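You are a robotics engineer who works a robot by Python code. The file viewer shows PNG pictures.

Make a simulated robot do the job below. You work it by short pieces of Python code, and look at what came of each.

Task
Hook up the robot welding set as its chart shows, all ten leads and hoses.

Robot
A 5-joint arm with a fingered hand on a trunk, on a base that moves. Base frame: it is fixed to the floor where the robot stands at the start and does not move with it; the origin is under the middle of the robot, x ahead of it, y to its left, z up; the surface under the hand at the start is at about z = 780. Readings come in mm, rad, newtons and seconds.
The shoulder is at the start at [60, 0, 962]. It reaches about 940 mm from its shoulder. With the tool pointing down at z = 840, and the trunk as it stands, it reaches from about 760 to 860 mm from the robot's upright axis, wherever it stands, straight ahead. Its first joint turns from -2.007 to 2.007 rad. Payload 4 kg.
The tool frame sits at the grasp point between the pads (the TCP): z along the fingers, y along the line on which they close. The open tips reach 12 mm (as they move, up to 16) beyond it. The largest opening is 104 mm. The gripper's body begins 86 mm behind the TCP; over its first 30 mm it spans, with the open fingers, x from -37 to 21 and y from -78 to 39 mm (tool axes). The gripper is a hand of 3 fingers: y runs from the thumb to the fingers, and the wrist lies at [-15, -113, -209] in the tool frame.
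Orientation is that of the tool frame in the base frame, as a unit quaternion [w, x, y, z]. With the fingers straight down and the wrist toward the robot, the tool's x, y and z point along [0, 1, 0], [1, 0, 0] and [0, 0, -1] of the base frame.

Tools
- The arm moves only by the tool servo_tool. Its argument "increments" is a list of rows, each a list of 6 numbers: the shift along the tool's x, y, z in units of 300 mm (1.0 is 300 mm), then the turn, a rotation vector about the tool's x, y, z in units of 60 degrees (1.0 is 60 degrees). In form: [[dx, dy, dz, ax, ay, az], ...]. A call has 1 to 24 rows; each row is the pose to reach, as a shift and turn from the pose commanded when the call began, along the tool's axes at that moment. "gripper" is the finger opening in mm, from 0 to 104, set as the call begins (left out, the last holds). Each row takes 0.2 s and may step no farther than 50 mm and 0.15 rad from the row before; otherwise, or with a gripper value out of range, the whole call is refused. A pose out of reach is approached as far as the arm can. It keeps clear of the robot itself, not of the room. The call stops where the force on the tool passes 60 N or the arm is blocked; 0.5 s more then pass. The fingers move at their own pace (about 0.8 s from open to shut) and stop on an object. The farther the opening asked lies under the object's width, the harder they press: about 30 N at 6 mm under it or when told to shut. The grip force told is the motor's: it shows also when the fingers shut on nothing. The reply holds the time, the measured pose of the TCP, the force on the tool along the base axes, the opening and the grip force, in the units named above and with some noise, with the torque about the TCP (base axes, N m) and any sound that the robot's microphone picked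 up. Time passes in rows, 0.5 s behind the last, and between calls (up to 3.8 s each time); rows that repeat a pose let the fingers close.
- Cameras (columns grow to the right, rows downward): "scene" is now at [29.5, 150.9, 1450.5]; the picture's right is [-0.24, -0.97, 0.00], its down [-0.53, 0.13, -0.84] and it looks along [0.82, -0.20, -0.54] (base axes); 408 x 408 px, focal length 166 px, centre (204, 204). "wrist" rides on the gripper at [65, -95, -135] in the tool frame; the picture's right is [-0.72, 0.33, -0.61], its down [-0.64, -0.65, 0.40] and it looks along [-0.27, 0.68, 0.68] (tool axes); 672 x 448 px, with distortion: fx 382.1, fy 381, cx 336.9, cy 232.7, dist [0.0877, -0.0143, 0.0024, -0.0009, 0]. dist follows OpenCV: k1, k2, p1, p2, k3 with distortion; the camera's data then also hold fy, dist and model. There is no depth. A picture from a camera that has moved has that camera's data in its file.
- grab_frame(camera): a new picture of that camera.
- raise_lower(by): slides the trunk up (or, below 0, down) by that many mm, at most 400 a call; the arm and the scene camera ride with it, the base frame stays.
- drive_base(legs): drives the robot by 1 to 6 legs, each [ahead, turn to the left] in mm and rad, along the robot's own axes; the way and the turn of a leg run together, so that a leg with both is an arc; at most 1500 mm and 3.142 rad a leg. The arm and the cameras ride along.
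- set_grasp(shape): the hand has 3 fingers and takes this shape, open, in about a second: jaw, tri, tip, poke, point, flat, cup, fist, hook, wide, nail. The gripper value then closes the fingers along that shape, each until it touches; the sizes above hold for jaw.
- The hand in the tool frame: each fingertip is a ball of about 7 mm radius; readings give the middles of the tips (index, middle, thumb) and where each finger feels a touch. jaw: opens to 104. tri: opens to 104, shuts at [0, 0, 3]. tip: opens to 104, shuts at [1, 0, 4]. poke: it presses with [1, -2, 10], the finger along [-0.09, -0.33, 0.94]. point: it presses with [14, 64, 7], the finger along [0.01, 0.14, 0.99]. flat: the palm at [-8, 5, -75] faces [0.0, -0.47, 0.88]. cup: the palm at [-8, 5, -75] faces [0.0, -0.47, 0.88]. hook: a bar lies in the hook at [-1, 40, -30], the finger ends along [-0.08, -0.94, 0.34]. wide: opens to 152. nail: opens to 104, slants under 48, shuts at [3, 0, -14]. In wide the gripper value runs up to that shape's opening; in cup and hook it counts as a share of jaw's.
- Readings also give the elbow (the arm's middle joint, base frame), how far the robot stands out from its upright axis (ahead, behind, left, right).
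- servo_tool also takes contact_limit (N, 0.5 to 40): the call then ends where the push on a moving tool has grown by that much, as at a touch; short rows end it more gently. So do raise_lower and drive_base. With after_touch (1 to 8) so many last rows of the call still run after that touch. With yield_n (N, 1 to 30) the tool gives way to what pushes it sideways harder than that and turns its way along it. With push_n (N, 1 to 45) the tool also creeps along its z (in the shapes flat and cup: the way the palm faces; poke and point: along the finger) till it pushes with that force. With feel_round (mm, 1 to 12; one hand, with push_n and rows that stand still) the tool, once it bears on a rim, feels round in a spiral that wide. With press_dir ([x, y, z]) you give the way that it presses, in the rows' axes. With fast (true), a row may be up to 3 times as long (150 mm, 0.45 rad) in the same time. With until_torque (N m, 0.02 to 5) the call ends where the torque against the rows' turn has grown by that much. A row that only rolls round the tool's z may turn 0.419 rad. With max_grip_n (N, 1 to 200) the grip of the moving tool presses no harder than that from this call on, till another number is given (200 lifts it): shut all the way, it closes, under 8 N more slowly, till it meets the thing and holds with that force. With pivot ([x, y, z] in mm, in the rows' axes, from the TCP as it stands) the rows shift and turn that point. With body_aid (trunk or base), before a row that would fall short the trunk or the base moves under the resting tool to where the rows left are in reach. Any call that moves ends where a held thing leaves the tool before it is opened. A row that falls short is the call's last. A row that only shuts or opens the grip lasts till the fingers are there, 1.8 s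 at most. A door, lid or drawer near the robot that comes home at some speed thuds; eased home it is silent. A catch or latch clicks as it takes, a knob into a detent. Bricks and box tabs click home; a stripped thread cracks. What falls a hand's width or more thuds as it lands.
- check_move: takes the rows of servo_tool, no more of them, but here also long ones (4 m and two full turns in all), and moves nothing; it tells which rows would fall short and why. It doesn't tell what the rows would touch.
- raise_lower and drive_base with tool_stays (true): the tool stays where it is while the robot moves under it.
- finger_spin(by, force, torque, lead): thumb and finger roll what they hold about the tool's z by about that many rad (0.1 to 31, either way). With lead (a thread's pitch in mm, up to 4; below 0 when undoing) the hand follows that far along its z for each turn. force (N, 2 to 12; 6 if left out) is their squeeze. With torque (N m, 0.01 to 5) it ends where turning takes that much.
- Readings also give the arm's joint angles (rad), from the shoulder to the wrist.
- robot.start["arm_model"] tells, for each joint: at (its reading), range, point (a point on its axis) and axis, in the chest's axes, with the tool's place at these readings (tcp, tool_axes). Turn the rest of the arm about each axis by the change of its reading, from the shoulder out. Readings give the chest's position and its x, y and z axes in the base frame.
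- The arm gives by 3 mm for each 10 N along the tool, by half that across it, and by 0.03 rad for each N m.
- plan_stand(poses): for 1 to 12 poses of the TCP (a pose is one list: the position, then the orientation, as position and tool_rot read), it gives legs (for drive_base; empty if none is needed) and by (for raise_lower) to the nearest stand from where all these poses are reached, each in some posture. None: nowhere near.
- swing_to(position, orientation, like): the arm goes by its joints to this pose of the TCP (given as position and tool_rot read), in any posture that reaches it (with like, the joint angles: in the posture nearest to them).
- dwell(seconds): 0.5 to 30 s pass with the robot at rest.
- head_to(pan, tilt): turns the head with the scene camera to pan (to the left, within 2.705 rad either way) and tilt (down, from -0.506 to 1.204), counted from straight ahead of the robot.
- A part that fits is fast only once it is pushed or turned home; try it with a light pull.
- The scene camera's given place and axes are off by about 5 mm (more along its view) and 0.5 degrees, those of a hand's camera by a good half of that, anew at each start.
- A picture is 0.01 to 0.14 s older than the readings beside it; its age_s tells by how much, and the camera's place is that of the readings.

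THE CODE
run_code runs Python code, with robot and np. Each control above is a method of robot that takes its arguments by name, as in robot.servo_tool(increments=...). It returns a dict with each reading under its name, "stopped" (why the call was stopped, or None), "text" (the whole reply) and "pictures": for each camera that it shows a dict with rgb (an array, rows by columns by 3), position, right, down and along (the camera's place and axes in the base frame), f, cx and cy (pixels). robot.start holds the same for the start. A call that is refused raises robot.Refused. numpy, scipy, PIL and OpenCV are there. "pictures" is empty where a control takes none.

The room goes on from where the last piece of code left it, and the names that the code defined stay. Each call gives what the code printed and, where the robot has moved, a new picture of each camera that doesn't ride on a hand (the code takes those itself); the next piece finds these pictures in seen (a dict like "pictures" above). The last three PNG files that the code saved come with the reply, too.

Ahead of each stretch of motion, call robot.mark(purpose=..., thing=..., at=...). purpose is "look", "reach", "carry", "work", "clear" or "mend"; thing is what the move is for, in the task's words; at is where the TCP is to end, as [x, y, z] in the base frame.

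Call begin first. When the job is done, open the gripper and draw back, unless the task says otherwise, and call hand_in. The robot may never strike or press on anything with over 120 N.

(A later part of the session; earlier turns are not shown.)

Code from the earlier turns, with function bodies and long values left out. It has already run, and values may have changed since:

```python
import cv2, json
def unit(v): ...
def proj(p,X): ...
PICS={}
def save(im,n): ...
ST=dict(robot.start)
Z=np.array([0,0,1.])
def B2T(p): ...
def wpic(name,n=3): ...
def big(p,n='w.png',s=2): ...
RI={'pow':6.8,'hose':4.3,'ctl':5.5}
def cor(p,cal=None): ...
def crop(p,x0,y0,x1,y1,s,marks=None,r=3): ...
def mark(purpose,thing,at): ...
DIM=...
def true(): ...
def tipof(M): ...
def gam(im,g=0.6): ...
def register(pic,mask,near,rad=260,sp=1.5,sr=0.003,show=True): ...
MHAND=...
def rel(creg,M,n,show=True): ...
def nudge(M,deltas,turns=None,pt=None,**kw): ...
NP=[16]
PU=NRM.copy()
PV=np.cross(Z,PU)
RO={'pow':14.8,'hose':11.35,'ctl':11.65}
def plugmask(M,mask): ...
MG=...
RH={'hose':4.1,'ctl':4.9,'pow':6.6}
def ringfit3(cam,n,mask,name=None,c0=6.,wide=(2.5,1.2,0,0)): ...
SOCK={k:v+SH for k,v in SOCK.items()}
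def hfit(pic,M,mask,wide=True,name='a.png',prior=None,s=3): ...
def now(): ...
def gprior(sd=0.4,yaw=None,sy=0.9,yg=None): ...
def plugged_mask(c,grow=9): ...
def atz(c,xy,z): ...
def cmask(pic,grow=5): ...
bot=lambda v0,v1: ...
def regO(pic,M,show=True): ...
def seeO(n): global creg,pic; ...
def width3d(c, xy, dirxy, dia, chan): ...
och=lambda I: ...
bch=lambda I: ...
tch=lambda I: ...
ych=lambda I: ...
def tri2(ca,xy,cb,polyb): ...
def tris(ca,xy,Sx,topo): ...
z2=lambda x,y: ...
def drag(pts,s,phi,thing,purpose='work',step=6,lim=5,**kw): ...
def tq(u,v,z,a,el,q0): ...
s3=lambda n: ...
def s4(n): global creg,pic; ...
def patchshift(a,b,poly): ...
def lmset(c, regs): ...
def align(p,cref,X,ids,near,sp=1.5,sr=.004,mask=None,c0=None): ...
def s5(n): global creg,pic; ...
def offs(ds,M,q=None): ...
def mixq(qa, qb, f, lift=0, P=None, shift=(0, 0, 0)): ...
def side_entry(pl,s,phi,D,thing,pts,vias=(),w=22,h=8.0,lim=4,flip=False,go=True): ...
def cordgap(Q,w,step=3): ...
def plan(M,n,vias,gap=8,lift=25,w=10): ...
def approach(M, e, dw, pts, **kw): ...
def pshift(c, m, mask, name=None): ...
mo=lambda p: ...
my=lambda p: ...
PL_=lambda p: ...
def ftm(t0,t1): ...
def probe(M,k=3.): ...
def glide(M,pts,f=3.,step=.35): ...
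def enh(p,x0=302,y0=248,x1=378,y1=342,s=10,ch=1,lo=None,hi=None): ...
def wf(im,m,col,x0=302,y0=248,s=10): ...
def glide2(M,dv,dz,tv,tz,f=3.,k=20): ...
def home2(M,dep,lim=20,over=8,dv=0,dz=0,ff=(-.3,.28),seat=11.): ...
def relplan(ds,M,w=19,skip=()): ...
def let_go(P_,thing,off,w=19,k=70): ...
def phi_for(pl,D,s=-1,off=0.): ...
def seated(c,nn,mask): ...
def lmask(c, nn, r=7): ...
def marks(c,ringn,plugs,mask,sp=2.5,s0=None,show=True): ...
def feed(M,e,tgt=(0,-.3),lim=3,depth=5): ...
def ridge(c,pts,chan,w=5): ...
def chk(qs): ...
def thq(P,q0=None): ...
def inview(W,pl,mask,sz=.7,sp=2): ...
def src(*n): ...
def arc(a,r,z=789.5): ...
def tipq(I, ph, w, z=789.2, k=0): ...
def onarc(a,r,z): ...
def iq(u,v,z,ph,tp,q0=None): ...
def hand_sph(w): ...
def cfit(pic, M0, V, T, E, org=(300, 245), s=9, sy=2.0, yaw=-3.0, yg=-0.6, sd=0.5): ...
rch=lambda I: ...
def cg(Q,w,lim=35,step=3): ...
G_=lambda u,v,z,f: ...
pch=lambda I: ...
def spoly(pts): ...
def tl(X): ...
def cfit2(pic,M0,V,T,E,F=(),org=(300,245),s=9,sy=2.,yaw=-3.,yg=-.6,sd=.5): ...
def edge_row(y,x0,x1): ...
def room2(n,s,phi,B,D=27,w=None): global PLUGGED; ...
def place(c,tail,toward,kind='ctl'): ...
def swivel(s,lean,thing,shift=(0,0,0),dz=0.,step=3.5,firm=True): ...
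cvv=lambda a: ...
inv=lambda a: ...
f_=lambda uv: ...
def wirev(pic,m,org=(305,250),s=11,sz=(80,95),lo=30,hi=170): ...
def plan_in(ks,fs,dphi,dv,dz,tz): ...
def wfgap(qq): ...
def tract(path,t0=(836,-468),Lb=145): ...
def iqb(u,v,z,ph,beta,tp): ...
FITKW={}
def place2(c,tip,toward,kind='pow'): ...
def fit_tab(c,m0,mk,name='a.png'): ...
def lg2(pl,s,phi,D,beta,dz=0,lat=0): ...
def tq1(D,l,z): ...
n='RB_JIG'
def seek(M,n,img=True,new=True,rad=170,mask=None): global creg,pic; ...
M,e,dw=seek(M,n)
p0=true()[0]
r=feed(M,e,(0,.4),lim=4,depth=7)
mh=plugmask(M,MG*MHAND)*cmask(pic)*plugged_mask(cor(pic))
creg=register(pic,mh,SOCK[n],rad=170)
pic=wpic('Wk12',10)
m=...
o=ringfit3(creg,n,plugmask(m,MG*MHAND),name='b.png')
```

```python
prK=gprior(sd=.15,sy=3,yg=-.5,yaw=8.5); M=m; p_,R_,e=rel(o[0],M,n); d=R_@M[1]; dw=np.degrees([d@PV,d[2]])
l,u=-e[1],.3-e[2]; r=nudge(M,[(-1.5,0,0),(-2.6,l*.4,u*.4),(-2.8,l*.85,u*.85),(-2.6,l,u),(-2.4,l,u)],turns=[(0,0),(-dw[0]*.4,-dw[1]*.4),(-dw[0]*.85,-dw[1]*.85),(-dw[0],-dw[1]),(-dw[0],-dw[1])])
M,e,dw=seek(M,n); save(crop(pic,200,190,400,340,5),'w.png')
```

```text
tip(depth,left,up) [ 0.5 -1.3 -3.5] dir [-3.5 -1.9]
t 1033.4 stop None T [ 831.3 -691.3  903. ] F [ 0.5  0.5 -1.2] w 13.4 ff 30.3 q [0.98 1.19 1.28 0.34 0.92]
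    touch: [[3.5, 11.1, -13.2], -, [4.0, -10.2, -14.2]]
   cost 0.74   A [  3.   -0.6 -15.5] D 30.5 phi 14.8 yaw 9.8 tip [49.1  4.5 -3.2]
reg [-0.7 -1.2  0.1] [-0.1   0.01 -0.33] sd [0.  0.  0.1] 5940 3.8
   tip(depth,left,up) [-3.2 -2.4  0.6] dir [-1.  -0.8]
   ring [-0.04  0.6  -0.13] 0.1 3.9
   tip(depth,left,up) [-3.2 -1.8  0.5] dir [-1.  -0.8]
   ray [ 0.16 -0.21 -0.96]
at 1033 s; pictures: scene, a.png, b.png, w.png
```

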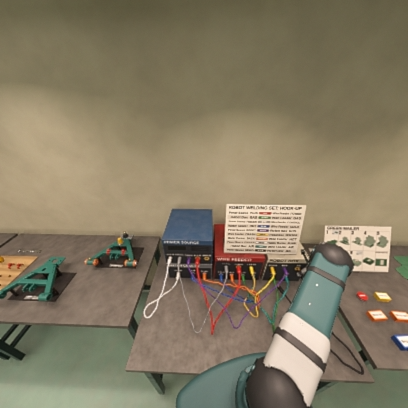

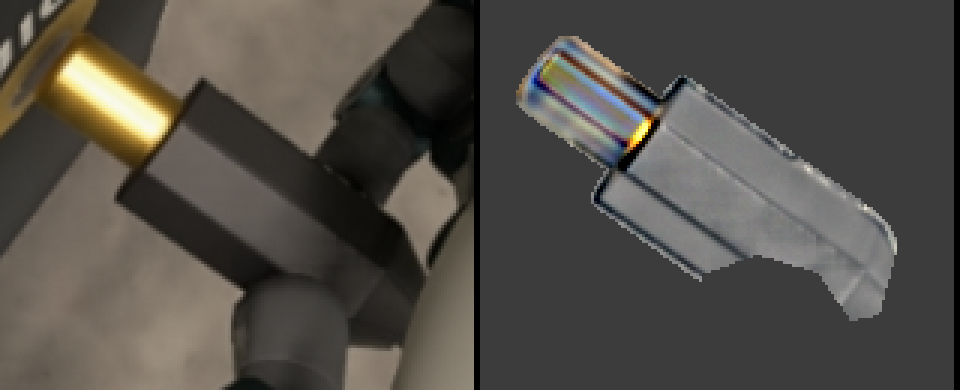

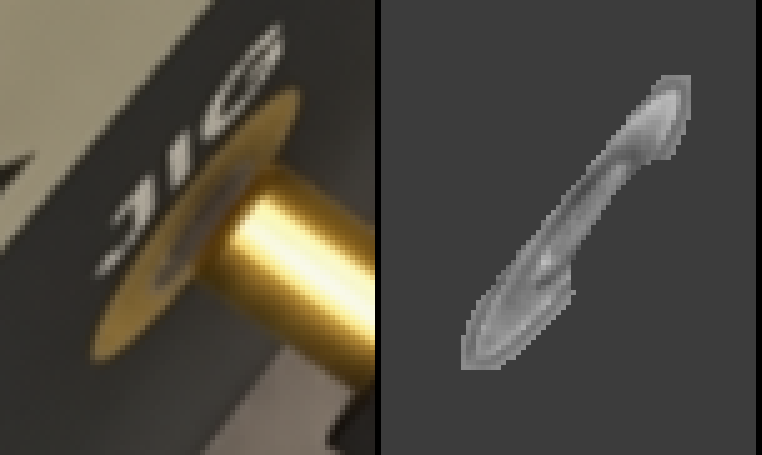

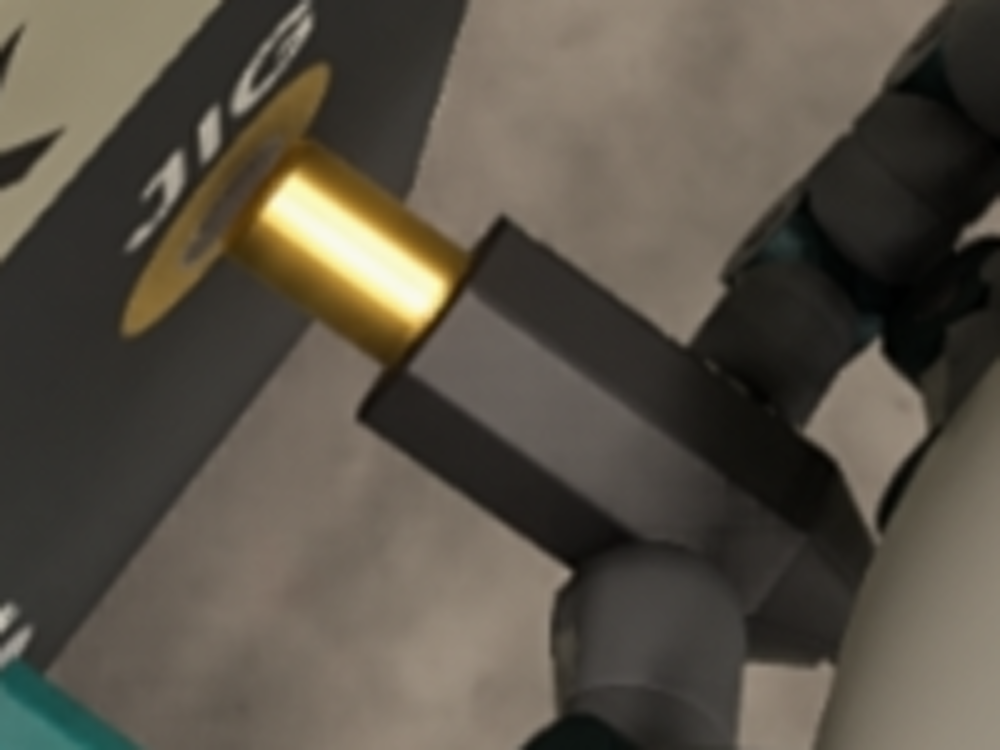

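```python
print(now())
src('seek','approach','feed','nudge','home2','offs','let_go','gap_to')
print(n, e, dw)
```

```text
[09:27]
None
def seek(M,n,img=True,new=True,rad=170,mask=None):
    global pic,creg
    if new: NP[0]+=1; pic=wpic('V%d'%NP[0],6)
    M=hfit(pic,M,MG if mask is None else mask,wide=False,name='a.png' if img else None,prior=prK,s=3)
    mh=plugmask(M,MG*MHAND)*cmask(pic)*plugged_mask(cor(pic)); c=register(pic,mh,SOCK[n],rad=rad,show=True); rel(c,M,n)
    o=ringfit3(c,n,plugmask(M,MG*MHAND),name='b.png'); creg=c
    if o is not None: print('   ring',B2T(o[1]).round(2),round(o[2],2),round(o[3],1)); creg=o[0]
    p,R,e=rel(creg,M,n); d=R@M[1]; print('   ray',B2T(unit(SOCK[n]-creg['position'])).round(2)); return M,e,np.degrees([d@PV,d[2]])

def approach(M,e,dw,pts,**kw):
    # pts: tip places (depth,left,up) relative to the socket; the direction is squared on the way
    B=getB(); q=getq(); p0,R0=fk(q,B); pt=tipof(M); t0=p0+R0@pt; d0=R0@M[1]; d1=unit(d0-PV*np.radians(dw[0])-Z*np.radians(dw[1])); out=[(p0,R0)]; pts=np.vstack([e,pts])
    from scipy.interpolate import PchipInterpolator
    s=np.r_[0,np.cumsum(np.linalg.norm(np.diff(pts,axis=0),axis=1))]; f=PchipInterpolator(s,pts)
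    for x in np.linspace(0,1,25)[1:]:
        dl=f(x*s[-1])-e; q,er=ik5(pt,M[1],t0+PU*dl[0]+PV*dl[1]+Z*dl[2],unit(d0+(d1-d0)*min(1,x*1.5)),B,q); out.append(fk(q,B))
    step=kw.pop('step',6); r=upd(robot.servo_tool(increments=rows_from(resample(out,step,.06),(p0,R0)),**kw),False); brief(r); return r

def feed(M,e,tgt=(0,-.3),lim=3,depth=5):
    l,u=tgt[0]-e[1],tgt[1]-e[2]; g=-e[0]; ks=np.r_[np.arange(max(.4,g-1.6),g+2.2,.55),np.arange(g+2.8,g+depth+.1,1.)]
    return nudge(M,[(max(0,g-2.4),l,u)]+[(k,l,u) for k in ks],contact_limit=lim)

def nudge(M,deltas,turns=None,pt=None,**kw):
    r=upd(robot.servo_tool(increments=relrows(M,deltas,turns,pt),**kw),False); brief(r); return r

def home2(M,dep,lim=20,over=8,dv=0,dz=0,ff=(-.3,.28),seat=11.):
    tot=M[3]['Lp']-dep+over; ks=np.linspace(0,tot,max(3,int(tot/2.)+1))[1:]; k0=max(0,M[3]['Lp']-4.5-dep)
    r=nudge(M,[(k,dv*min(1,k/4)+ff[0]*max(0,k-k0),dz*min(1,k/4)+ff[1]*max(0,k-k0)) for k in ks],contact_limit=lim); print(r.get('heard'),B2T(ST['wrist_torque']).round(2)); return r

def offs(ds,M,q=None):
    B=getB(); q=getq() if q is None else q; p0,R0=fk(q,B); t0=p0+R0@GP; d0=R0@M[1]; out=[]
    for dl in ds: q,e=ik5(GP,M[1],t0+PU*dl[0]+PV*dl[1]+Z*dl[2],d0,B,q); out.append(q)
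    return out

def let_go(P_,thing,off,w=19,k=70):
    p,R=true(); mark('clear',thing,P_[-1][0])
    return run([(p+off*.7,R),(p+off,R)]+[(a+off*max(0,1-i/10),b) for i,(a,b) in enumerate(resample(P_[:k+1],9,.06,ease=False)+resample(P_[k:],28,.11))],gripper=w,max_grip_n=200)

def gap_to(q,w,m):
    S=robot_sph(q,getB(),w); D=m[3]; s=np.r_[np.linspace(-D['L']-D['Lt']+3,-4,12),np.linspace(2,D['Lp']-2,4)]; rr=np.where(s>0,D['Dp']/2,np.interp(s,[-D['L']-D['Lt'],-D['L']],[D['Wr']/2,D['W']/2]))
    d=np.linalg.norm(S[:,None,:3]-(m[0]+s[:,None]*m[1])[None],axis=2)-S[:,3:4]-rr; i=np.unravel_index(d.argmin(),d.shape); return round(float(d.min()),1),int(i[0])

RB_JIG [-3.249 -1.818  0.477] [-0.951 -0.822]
at 1033 s; pictures: none, as the robot has not moved
```

```python
mark('carry','black plug into RB_JIG',SOCK[n]-PU*40)
r=approach(M,e,dw,[(-3.2,0.0,0.6)])
M,e,dw=seek(M,n); print(e,dw)
save(crop(pic,200,190,400,340,5),'c.png')
```

```text
t 1034.3 stop None T [ 832.  -690.1  902.7] F [ 0.3  0.4 -0.7] w 13.4 ff 29.8 q [0.98 1.18 1.3  0.3  0.91]
    touch: [[2.7, 11.7, -13.1], -, [3.7, -10.0, -14.1]]
   cost 0.75   A [  3.   -0.6 -15.4] D 30.4 phi 14.9 yaw 10.0 tip [49.   4.8 -3.1]
reg [ 0.8 -0.3 -1. ] [-0.15  0.14 -0.14] sd [0.  0.  0.1] 6086 3.9
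   tip(depth,left,up) [-2.  -0.5 -0.3] dir [-0.  -0.3]
   ring [-0.07  0.29 -0.08] 0.06 4.1
   tip(depth,left,up) [-2.1 -0.2 -0.3] dir [-0.  -0.3]
   ray [ 0.17 -0.23 -0.96]
[-2.072 -0.205 -0.332] [-0.023 -0.332]
at 1034 s; pictures: scene, a.png, b.png, c.png
```

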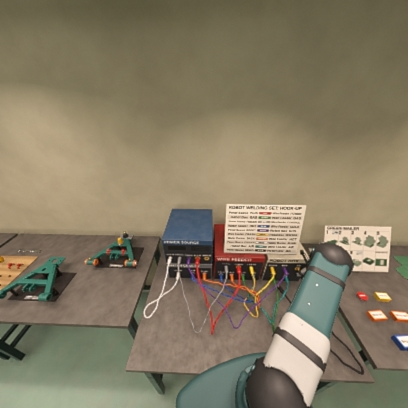

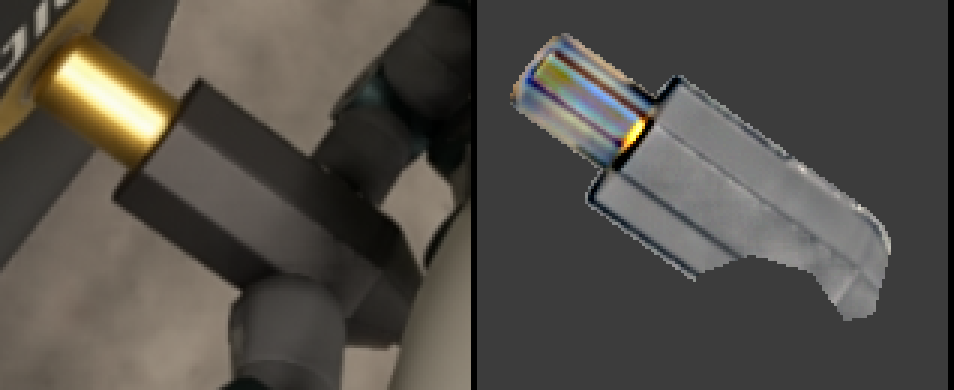

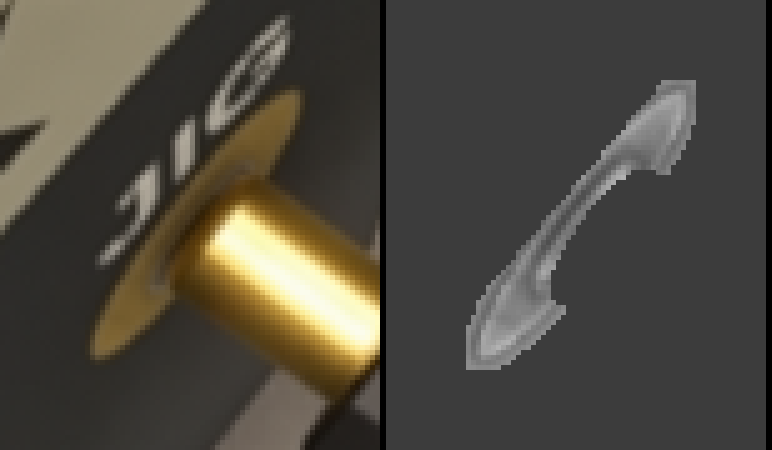

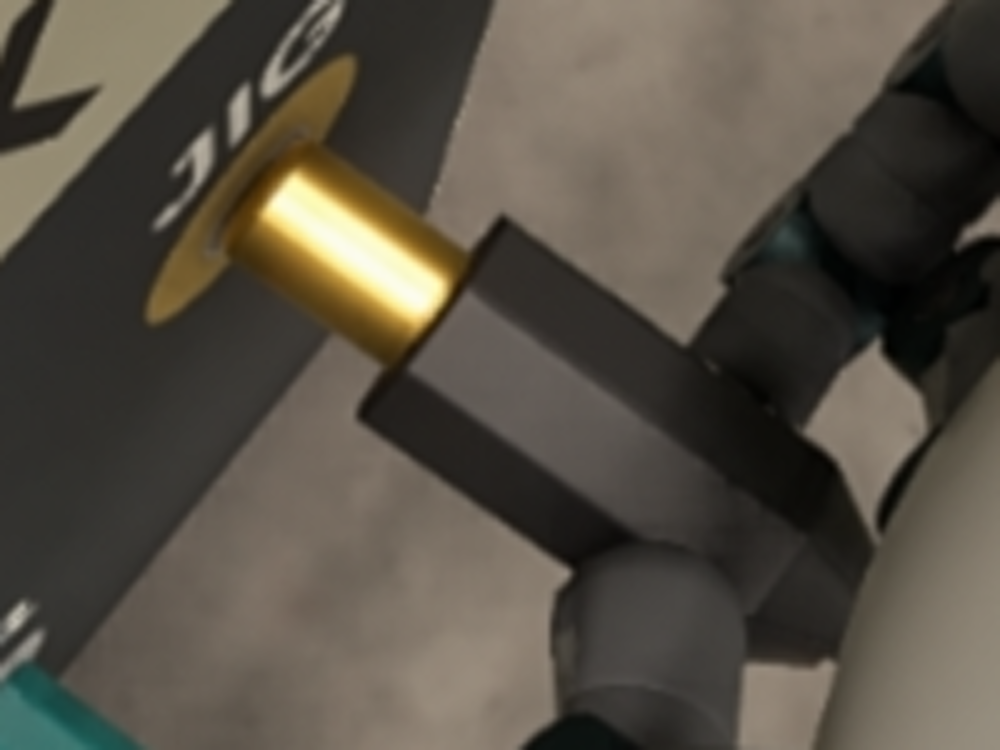

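```python
mark('work','black plug into RB_JIG',SOCK[n]-PU*30)
r=feed(M,e,(0,.5),lim=3,depth=7)
M,e,dw=seek(M,n); print(e,dw)
save(crop(pic,200,190,400,340,5),'c.png')
```

```text
t 1036.2 stop stopped in row 7: the force on the tool changed by as much a T [ 834.4 -688.9  904.1] F [-1.7 -1.1 -1.4] w 13.3 ff 30.1 q [0.98 1.18 1.3  0.3  0.91]
    touch: [[3.1, 10.9, -12.4], -, [3.4, -8.9, -13.5]]
   cost 0.79   A [  2.9  -0.6 -15.2] D 30.0 phi 15.2 yaw 10.2 tip [48.4  4.9 -2.7]
reg [-0.3 -1.9  0. ] [-0.21 -0.24 -0.14] sd [0.  0.  0.1] 5830 4.4
   tip(depth,left,up) [-0.8 -0.3  2.2] dir [-0.3 -0.3]
   ring [-0.09  0.59 -0.16] 0.1 3.7
   tip(depth,left,up) [-0.9  0.3  2.1] dir [-0.3 -0.3]
   ray [ 0.17 -0.24 -0.96]
[-0.912  0.31   2.082] [-0.284 -0.34 ]
at 1036 s; pictures: scene, a.png, b.png, c.png
```

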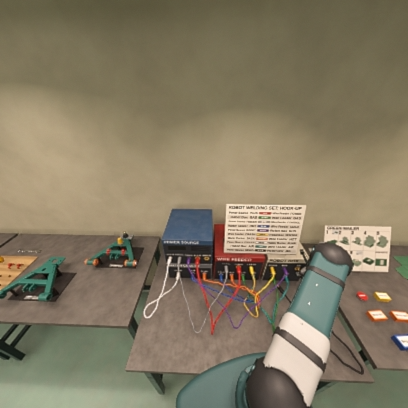

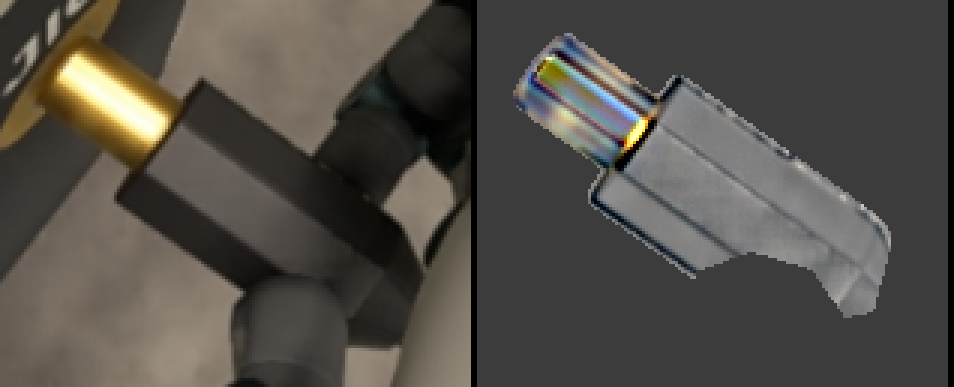

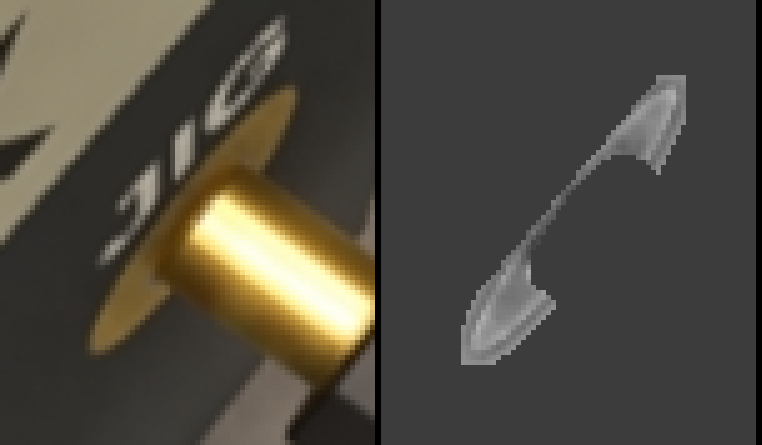

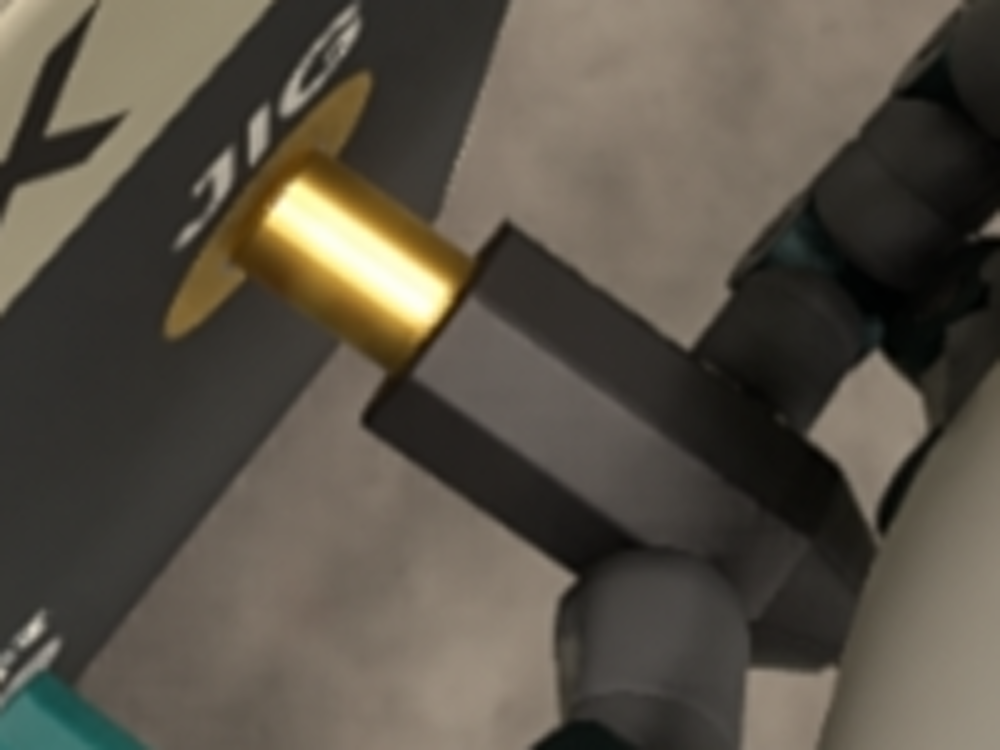

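```python
r=nudge(M,[(-.7,-.1,-.4),(-1.0,-.3,-1.3),(-1.0,-.3,-1.5),(-1.0,-.3,-1.5)])
M,e,dw=seek(M,n); print(e,dw)
save(crop(pic,200,190,400,340,5),'c.png')
```

```text
t 1037.2 stop None T [ 834.  -691.8  902.6] F [ 0.5 -0.7 -0.9] w 13.4 ff 29.8 q [0.98 1.18 1.29 0.3  0.91]
    touch: [[4.0, 11.0, -13.8], -, [4.3, -10.3, -13.9]]
   cost 0.64   A [  2.9  -0.6 -15.2] D 30.0 phi 15.9 yaw 10.3 tip [48.3  4.9 -2.2]
reg [-0.5 -1.4 -0.3] [-0.3   0.03 -0.04] sd [0.  0.  0.1] 5867 3.9
   tip(depth,left,up) [-1.4 -1.3 -0.6] dir [ 0.  -1.2]
   ring [-0.03  0.5  -0.12] 0.12 5.0
   tip(depth,left,up) [-1.5 -0.8 -0.8] dir [ 0.  -1.2]
   ray [ 0.17 -0.23 -0.96]
[-1.456 -0.809 -0.757] [ 0.031 -1.223]
at 1037 s; pictures: scene, a.png, b.png, c.png
```

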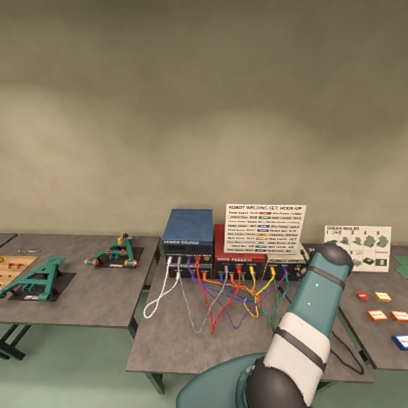

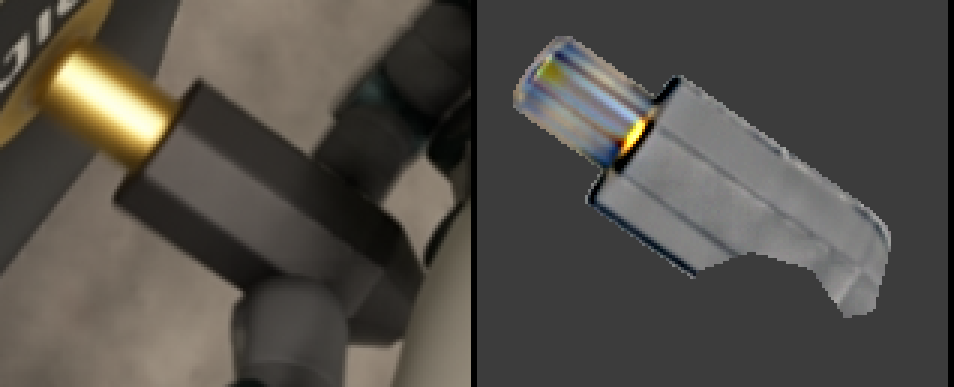

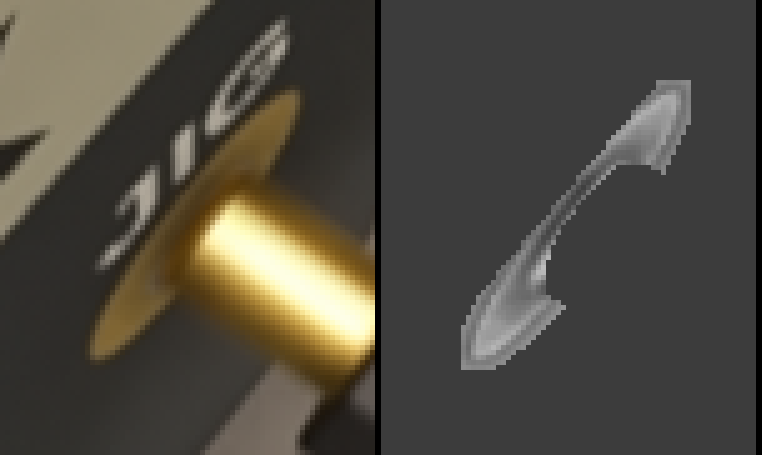

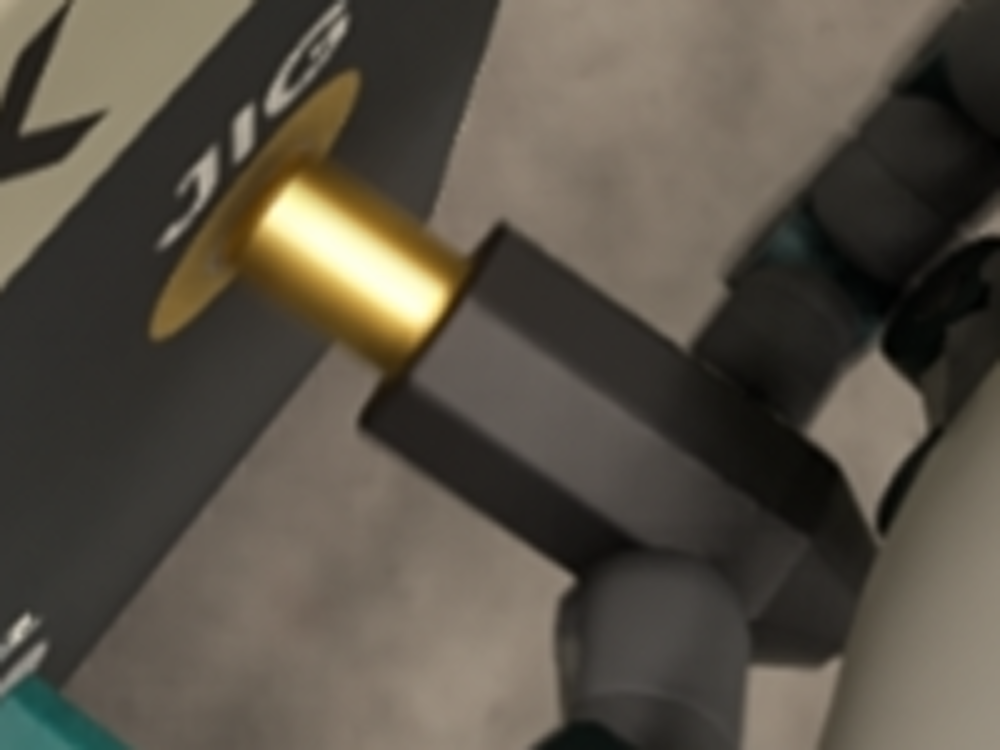

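```python
r=feed(M,e,(-.2,-.2),lim=3,depth=7)
M,e,dw=seek(M,n); print(e,dw)
save(crop(pic,200,190,400,340,5),'c.png')
```

```text
t 1039.5 stop stopped in row 8: the force on the tool changed by as much a T [ 834.7 -688.7  901.3] F [-3.5 -0.4 -1.4] w 13.8 ff 30.2 q [0.98 1.19 1.29 0.3  0.91]
    touch: [[4.0, 10.7, -12.2], -, [2.2, -10.0, -13.9]]
   cost 0.71   A [  3.   -0.6 -15.4] D 29.4 phi 15.7 yaw 6.6 tip [48.1  1.8 -2.7]
reg [-0.8 -1.1 -0.2] [-0.29 -0.08 -0.1 ] sd [0.  0.  0.1] 5807 3.7
   tip(depth,left,up) [-1.2  2.3  0.5] dir [3.4 0.6]
   ring [ 0.    0.37 -0.09] 0.16 4.4
   tip(depth,left,up) [-1.2  2.7  0.4] dir [3.4 0.6]
   ray [ 0.17 -0.24 -0.96]
[-1.157  2.697  0.377] [3.351 0.59 ]
at 1039 s; pictures: scene, a.png, b.png, c.png
```

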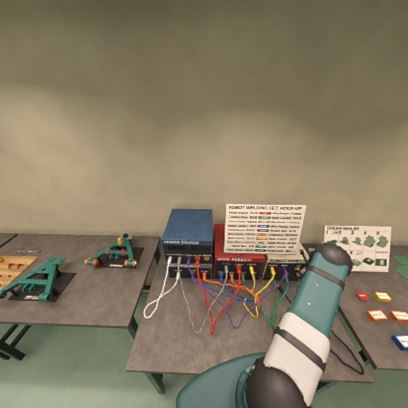

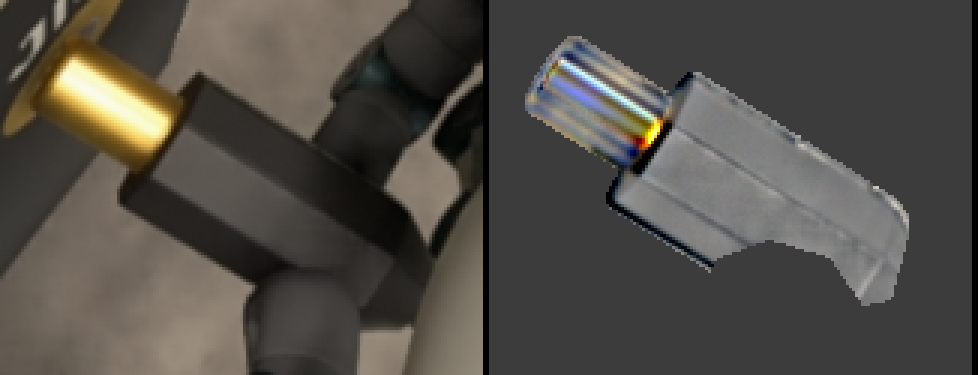

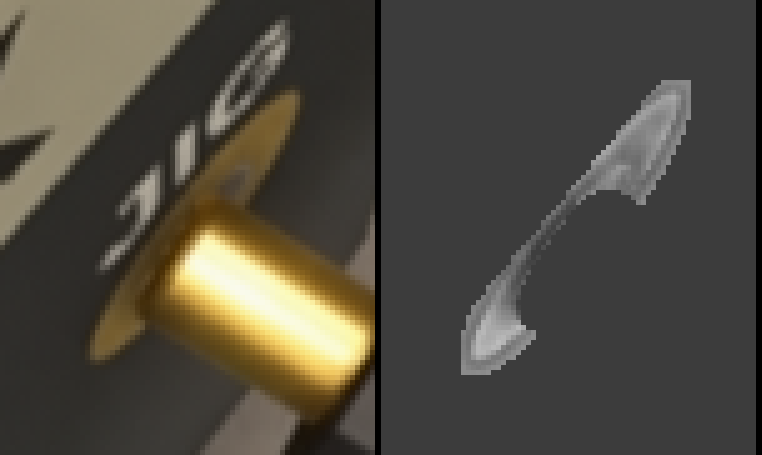

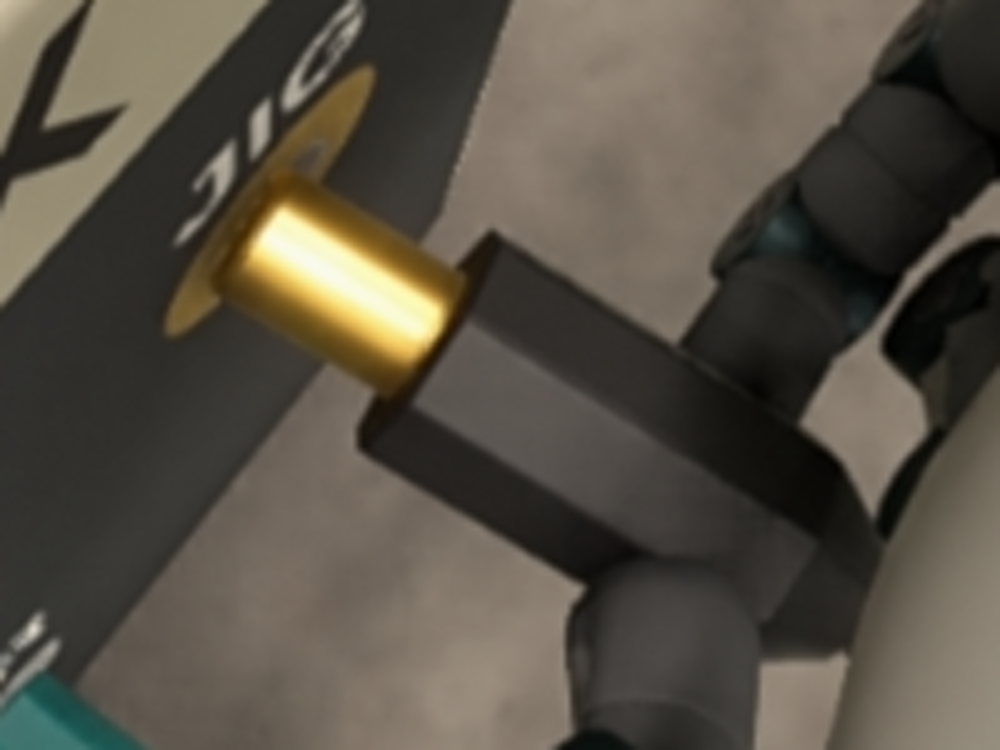

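```python
def rectv(p,cam,n,s=14,W=40,H=26,marks=None):
    X=SOCK[n]; vz=unit(X-cam['position']); e1=unit(np.cross(vz,PU)); e1*=-np.sign(e1@PV); e2=np.cross(vz,e1); e2*=-np.sign(e2@PU)
    xs=(np.arange(W*s)+.5)/s-W/2; ys=(np.arange(H*s)+.5)/s-7; P=X+xs[None,:,None]*e1+ys[:,None,None]*e2
    uv=proj(cam,P.reshape(-1,3)).reshape(len(ys),len(xs),2).astype(np.float32)
    im=cv2.remap(p['rgb'].astype(np.uint8),uv[...,0],uv[...,1],cv2.INTER_CUBIC)
    def to(Q):
        d=Q-cam['position']; t=((X-cam['position'])@vz)/(d@vz); Y=cam['position']+d*t[:,None]-X; return np.stack([(Y@e1+W/2)*s,(Y@e2+7)*s],1)
    return im,to
outs=[]
for k in (219,221):
    pass
ims=[]
a=np.linspace(0,2*np.pi,40,endpoint=False); circ=np.cos(a)[:,None]*PV+np.sin(a)[:,None]*Z
res={}
for k in (218,219,220,221):
    p=PICS['V%d'%k]; Mk=hfit(p,M,MG,wide=True,prior=prK,s=3)
    mh=plugmask(Mk,MG*MHAND)*cmask(p)*plugged_mask(cor(p)); c=register(p,mh,SOCK[n],rad=170,show=False); o=ringfit3(c,n,plugmask(Mk,MG*MHAND)); c=o[0]
    pp,R,ee=rel(c,Mk,n); res[k]=(Mk,c,pp,R,ee)
    im,to=rectv(p,c,n); im=gam(im,.8) if False else im; im2=im.copy()
    d=R@Mk[1]; t=pp+R@tipof(Mk); u1=unit(np.cross(d,Z)); u2=np.cross(d,u1); c2=np.cos(a)[:,None]*u1+np.sin(a)[:,None]*u2
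    for Q,col in ((SOCK[n]+RO['pow']*circ,(0,255,0)),(SOCK[n]+RH['pow']*circ,(0,255,255)),(t+5.3*c2,(255,0,0))):
        for uv in to(Q): cv2.circle(im2,(int(uv[0]),int(uv[1])),1,col,-1)
    ims.append(np.hstack([im,im2]))
save(np.vstack(ims),'a.png'); print(RO,RH,RI)
```

```text
cost 0.79   A [  2.9  -0.6 -15.2] D 30.5 phi 15.1 yaw 10.0 tip [48.9  4.8 -2.7]
   tip(depth,left,up) [-2.  -0.1 -0.6] dir [ 0.  -0.5]
   cost 0.79   A [  2.9  -0.6 -15.2] D 30.0 phi 14.8 yaw 9.5 tip [48.6  4.3 -3.1]
   tip(depth,left,up) [-0.9  0.7  2.7] dir [0.2 0.4]
   cost 0.65   A [  2.9  -0.6 -15.3] D 30.0 phi 15.6 yaw 10.0 tip [48.4  4.6 -2.5]
   tip(depth,left,up) [-1.4 -0.6 -0.4] dir [ 0.3 -0.9]
   cost 0.64   A [  2.9  -0.4 -15.4] D 30.3 phi 7.3 yaw -1.1 tip [50.2 -4.1 -9.3]
   tip(depth,left,up) [-1.5  5.5  9. ] dir [ 6.6 11. ]
{'pow': 14.8, 'hose': 11.35, 'ctl': 11.65} {'hose': 4.1, 'ctl': 4.9, 'pow': 6.6} {'pow': 6.8, 'hose': 4.3, 'ctl': 5.5}
at 1039 s; pictures: a.png
```

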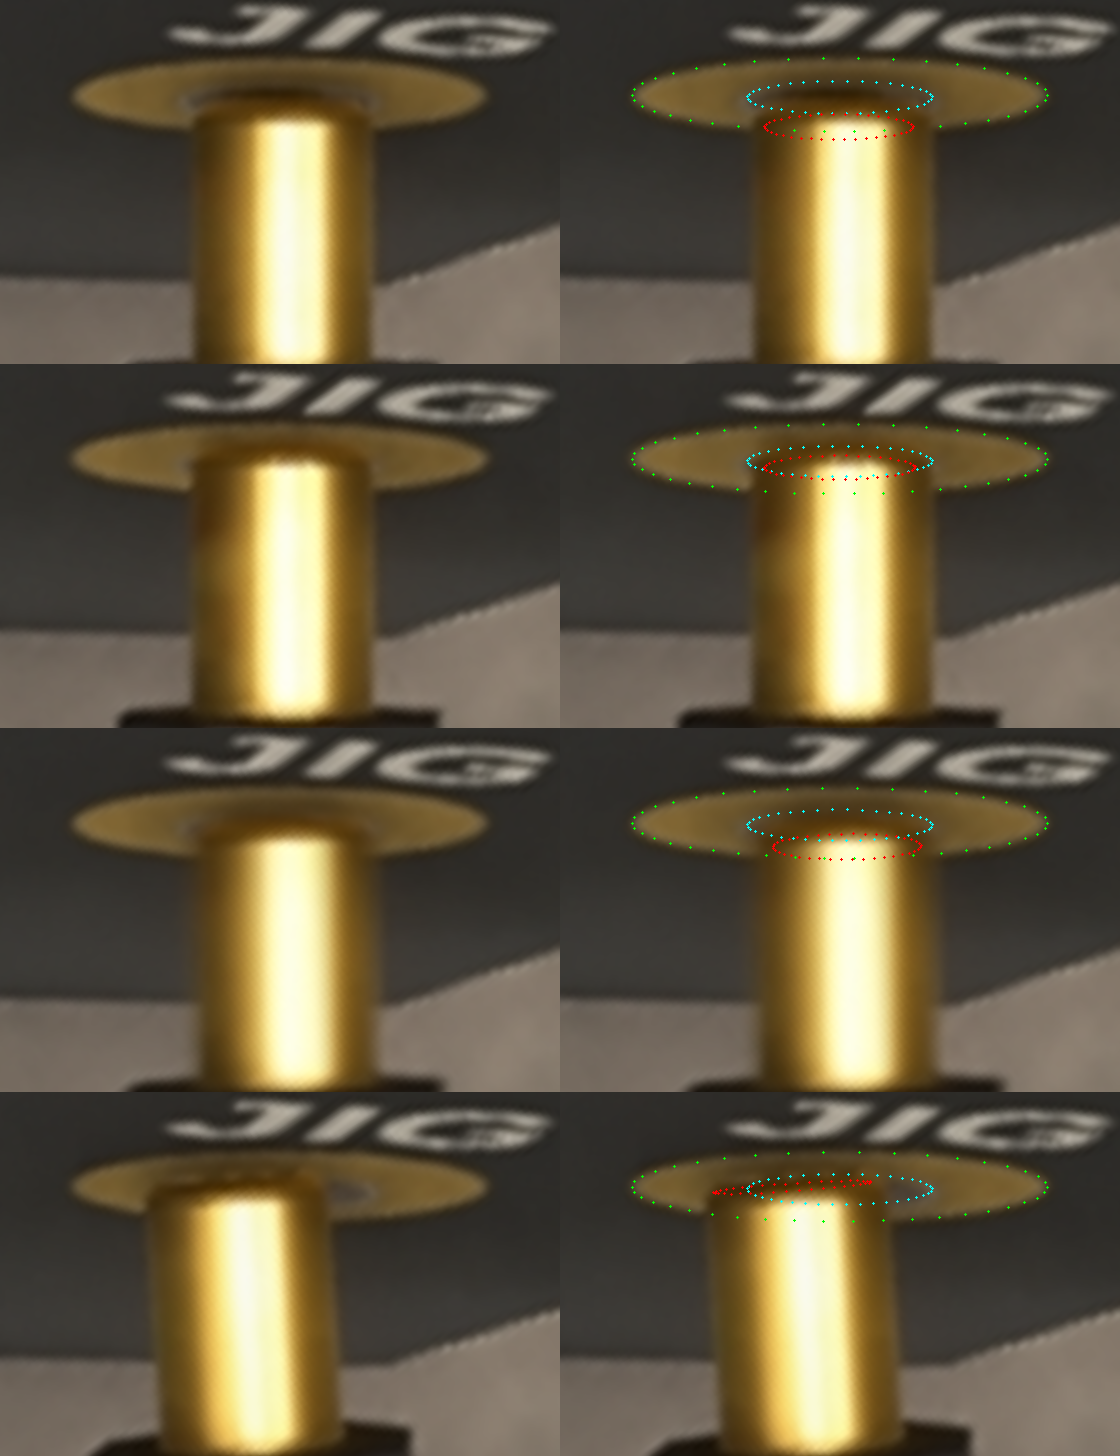

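```python
for k,p in PICS.items():
    if 'read' not in p: continue
    rd=p['read']; P=np.array(rd['position'])
    for nn in ('PS_PLUS','WF_POWER','RB_JIG'):
        dl=B2T(P-SOCK[nn])
        if abs(dl[1])<25 and abs(dl[2])<30 and dl[0]>-90: print(k,nn,round(rd.get('time',0),1),dl.round(1),round(rd.get('opening',0),1) if 'opening' in rd else '')
print(list(ST.keys())); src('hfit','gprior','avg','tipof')
```

```text
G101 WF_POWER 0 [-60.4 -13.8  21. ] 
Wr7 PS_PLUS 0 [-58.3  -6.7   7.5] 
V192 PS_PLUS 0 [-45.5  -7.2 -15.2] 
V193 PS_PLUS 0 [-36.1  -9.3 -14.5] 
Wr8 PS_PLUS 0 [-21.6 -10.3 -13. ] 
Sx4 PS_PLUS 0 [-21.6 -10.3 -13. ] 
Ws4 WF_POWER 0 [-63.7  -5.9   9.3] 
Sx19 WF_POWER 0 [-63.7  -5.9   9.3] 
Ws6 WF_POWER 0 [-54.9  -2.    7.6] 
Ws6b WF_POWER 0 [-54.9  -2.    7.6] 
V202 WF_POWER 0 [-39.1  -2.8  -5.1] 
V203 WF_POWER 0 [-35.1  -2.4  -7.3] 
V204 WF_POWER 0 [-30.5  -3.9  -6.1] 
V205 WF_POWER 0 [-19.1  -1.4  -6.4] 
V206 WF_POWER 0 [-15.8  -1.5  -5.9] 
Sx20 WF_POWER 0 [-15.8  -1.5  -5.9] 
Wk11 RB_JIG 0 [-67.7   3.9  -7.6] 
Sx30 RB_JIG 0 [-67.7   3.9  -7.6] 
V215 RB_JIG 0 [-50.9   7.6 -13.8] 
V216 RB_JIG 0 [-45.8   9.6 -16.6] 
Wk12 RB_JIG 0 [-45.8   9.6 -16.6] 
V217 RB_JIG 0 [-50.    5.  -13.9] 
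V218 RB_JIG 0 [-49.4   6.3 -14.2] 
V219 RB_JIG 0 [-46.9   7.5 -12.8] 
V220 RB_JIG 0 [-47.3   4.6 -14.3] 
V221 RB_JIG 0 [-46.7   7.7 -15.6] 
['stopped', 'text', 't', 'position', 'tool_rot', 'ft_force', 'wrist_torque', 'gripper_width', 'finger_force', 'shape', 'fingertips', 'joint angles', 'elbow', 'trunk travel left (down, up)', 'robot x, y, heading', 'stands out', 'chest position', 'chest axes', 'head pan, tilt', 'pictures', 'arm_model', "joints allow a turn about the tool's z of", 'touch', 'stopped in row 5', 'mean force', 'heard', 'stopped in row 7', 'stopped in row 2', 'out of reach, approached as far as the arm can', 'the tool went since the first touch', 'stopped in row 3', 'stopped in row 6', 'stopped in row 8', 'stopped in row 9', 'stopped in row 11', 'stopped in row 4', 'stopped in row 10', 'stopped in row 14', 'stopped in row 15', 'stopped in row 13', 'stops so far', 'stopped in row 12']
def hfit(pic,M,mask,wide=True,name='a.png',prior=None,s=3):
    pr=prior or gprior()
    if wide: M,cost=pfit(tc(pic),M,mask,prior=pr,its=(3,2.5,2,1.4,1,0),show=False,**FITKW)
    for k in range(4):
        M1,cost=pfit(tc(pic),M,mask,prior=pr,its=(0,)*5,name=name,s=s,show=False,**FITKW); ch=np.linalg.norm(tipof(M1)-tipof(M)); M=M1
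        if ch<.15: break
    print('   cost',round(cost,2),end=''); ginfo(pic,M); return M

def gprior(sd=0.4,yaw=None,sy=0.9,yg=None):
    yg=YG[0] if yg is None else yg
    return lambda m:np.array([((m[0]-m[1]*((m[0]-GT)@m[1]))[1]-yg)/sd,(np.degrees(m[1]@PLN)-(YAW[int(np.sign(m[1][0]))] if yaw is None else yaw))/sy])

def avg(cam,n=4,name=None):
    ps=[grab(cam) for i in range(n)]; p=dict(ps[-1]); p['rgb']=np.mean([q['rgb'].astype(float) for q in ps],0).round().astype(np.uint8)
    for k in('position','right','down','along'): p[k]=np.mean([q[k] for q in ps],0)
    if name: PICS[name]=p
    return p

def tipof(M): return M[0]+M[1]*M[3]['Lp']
at 1039 s; pictures: none, as the robot has not moved
```

```python
ims=[]
for k,nn in (('V192','PS_PLUS'),('V193','PS_PLUS'),('V202','WF_POWER'),('V203','WF_POWER'),('V204','WF_POWER'),('V205','WF_POWER')):
    p=PICS[k]; c=cor(p); im,to=rectv(p,c,nn,s=10,W=44,H=44); ims.append(im); print(k,B2T(unit(SOCK[nn]-c['position'])).round(2),np.linalg.norm(SOCK[nn]-c['position']).round(1))
for k in (218,219,221):
    im,to=rectv(PICS['V%d'%k],res[k][1],n,s=10,W=44,H=44); ims.append(im); print(k,np.linalg.norm(SOCK[n]-res[k][1]['position']).round(1))
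save(np.vstack([np.hstack(ims[0:3]),np.hstack(ims[3:6]),np.hstack(ims[6:9])]),'a.png'); print(FITKW,DIM)
```

```text
V192 [ 0.75  0.21 -0.63] 206.0
V193 [ 0.73  0.21 -0.65] 200.5
V202 [ 0.82  0.21 -0.53] 214.8
V203 [ 0.82  0.22 -0.53] 209.8
V204 [ 0.81  0.23 -0.54] 206.1
V205 [ 0.79  0.23 -0.58] 196.9
218 174.4
219 177.0
221 174.2
{} {'hose': {'W': 14.561280000000002, 'L': 36.6592, 'Lt': 10.393600000000001, 'Wr': 8.6528, 'Dp': 6.7072, 'Lp': 15.5136, 'ch': 0.5}, 'ctl': {'W': 15.55, 'L': 36.3, 'Lt': 10.0, 'Wr': 7.9, 'Dp': 9.15, 'Lp': 11.3, 'ch': 0.5}, 'pow': {'W': 20.95, 'L': 36.2, 'Lt': 10.3, 'Wr': 10.1, 'Dp': 11.55, 'Lp': 17.5, 'ch': 0.5}}
at 1039 s; pictures: a.png
```

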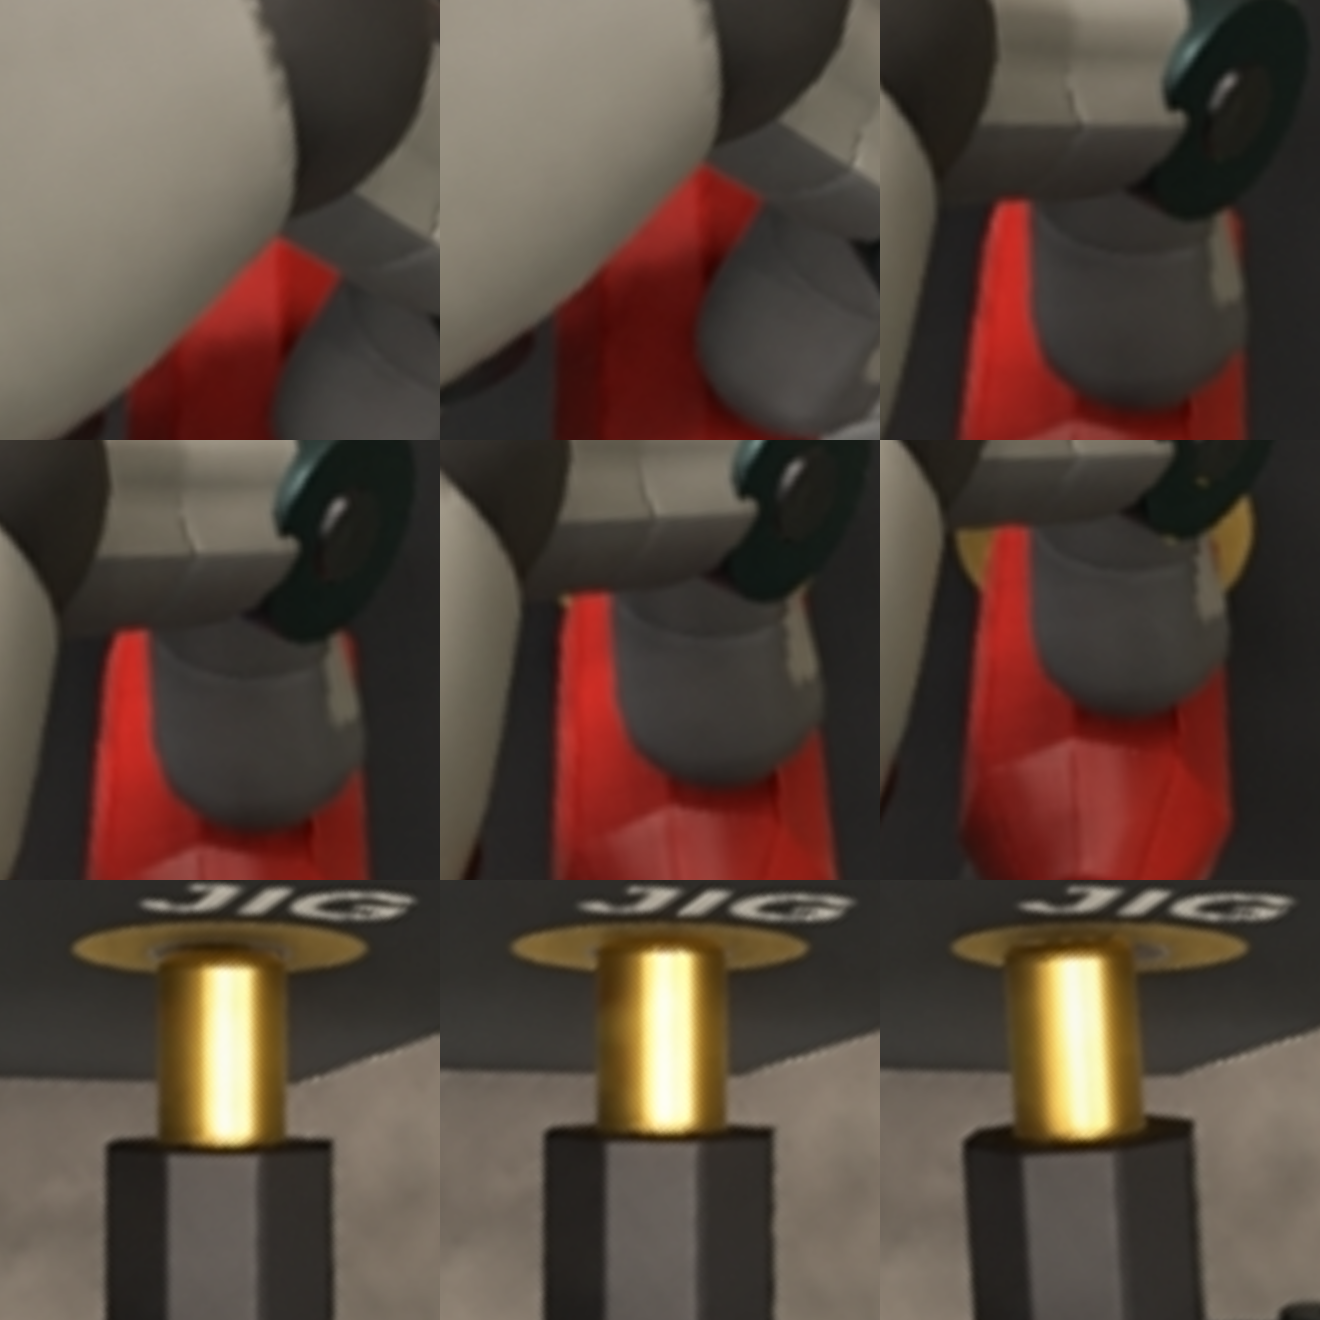

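```python
pic=wpic('V222',16)
def rectb(p,cam,X,s=22,W=30,H=14,y0=-7):
    vz=unit(X-cam['position']); e1=unit(np.cross(vz,PU)); e1*=-np.sign(e1@PV); e2=np.cross(vz,e1); e2*=-np.sign(e2@PU)
    xs=(np.arange(W*s)+.5)/s-W/2; ys=(np.arange(H*s)+.5)/s+y0; P=X+xs[None,:,None]*e1+ys[:,None,None]*e2
    uv=proj(cam,P.reshape(-1,3)).reshape(len(ys),len(xs),2).astype(np.float32)
    return cv2.remap(p['rgb'].astype(np.float32),uv[...,0],uv[...,1],cv2.INTER_CUBIC)
ims=[]
for k,kk in ((218,218),(219,219),(220,220),(222,221)):
    c=res[kk][1]; X=SOCK[n]-PU*19.5+(PV*1.3 if k==222 else 0); im=rectb(PICS['V%d'%k],c,X); ims.append(np.clip((np.clip(im,0,255)/255)**.7*420,0,255).astype(np.uint8)); print(B2T(unit(X-c['position'])).round(3))
save(np.vstack([np.hstack(ims[:2]),np.hstack(ims[2:])]),'a.png')
save(gam(crop(pic,200,190,400,340,6),.7),'b.png')
print(robot.grab_frame(camera='wrist')['text'])
```

```text
[ 0.063 -0.236 -0.97 ]
[ 0.058 -0.238 -0.97 ]
[ 0.058 -0.233 -0.971]
[ 0.054 -0.232 -0.971]
taken
at 1039 s; pictures: a.png, b.png
```

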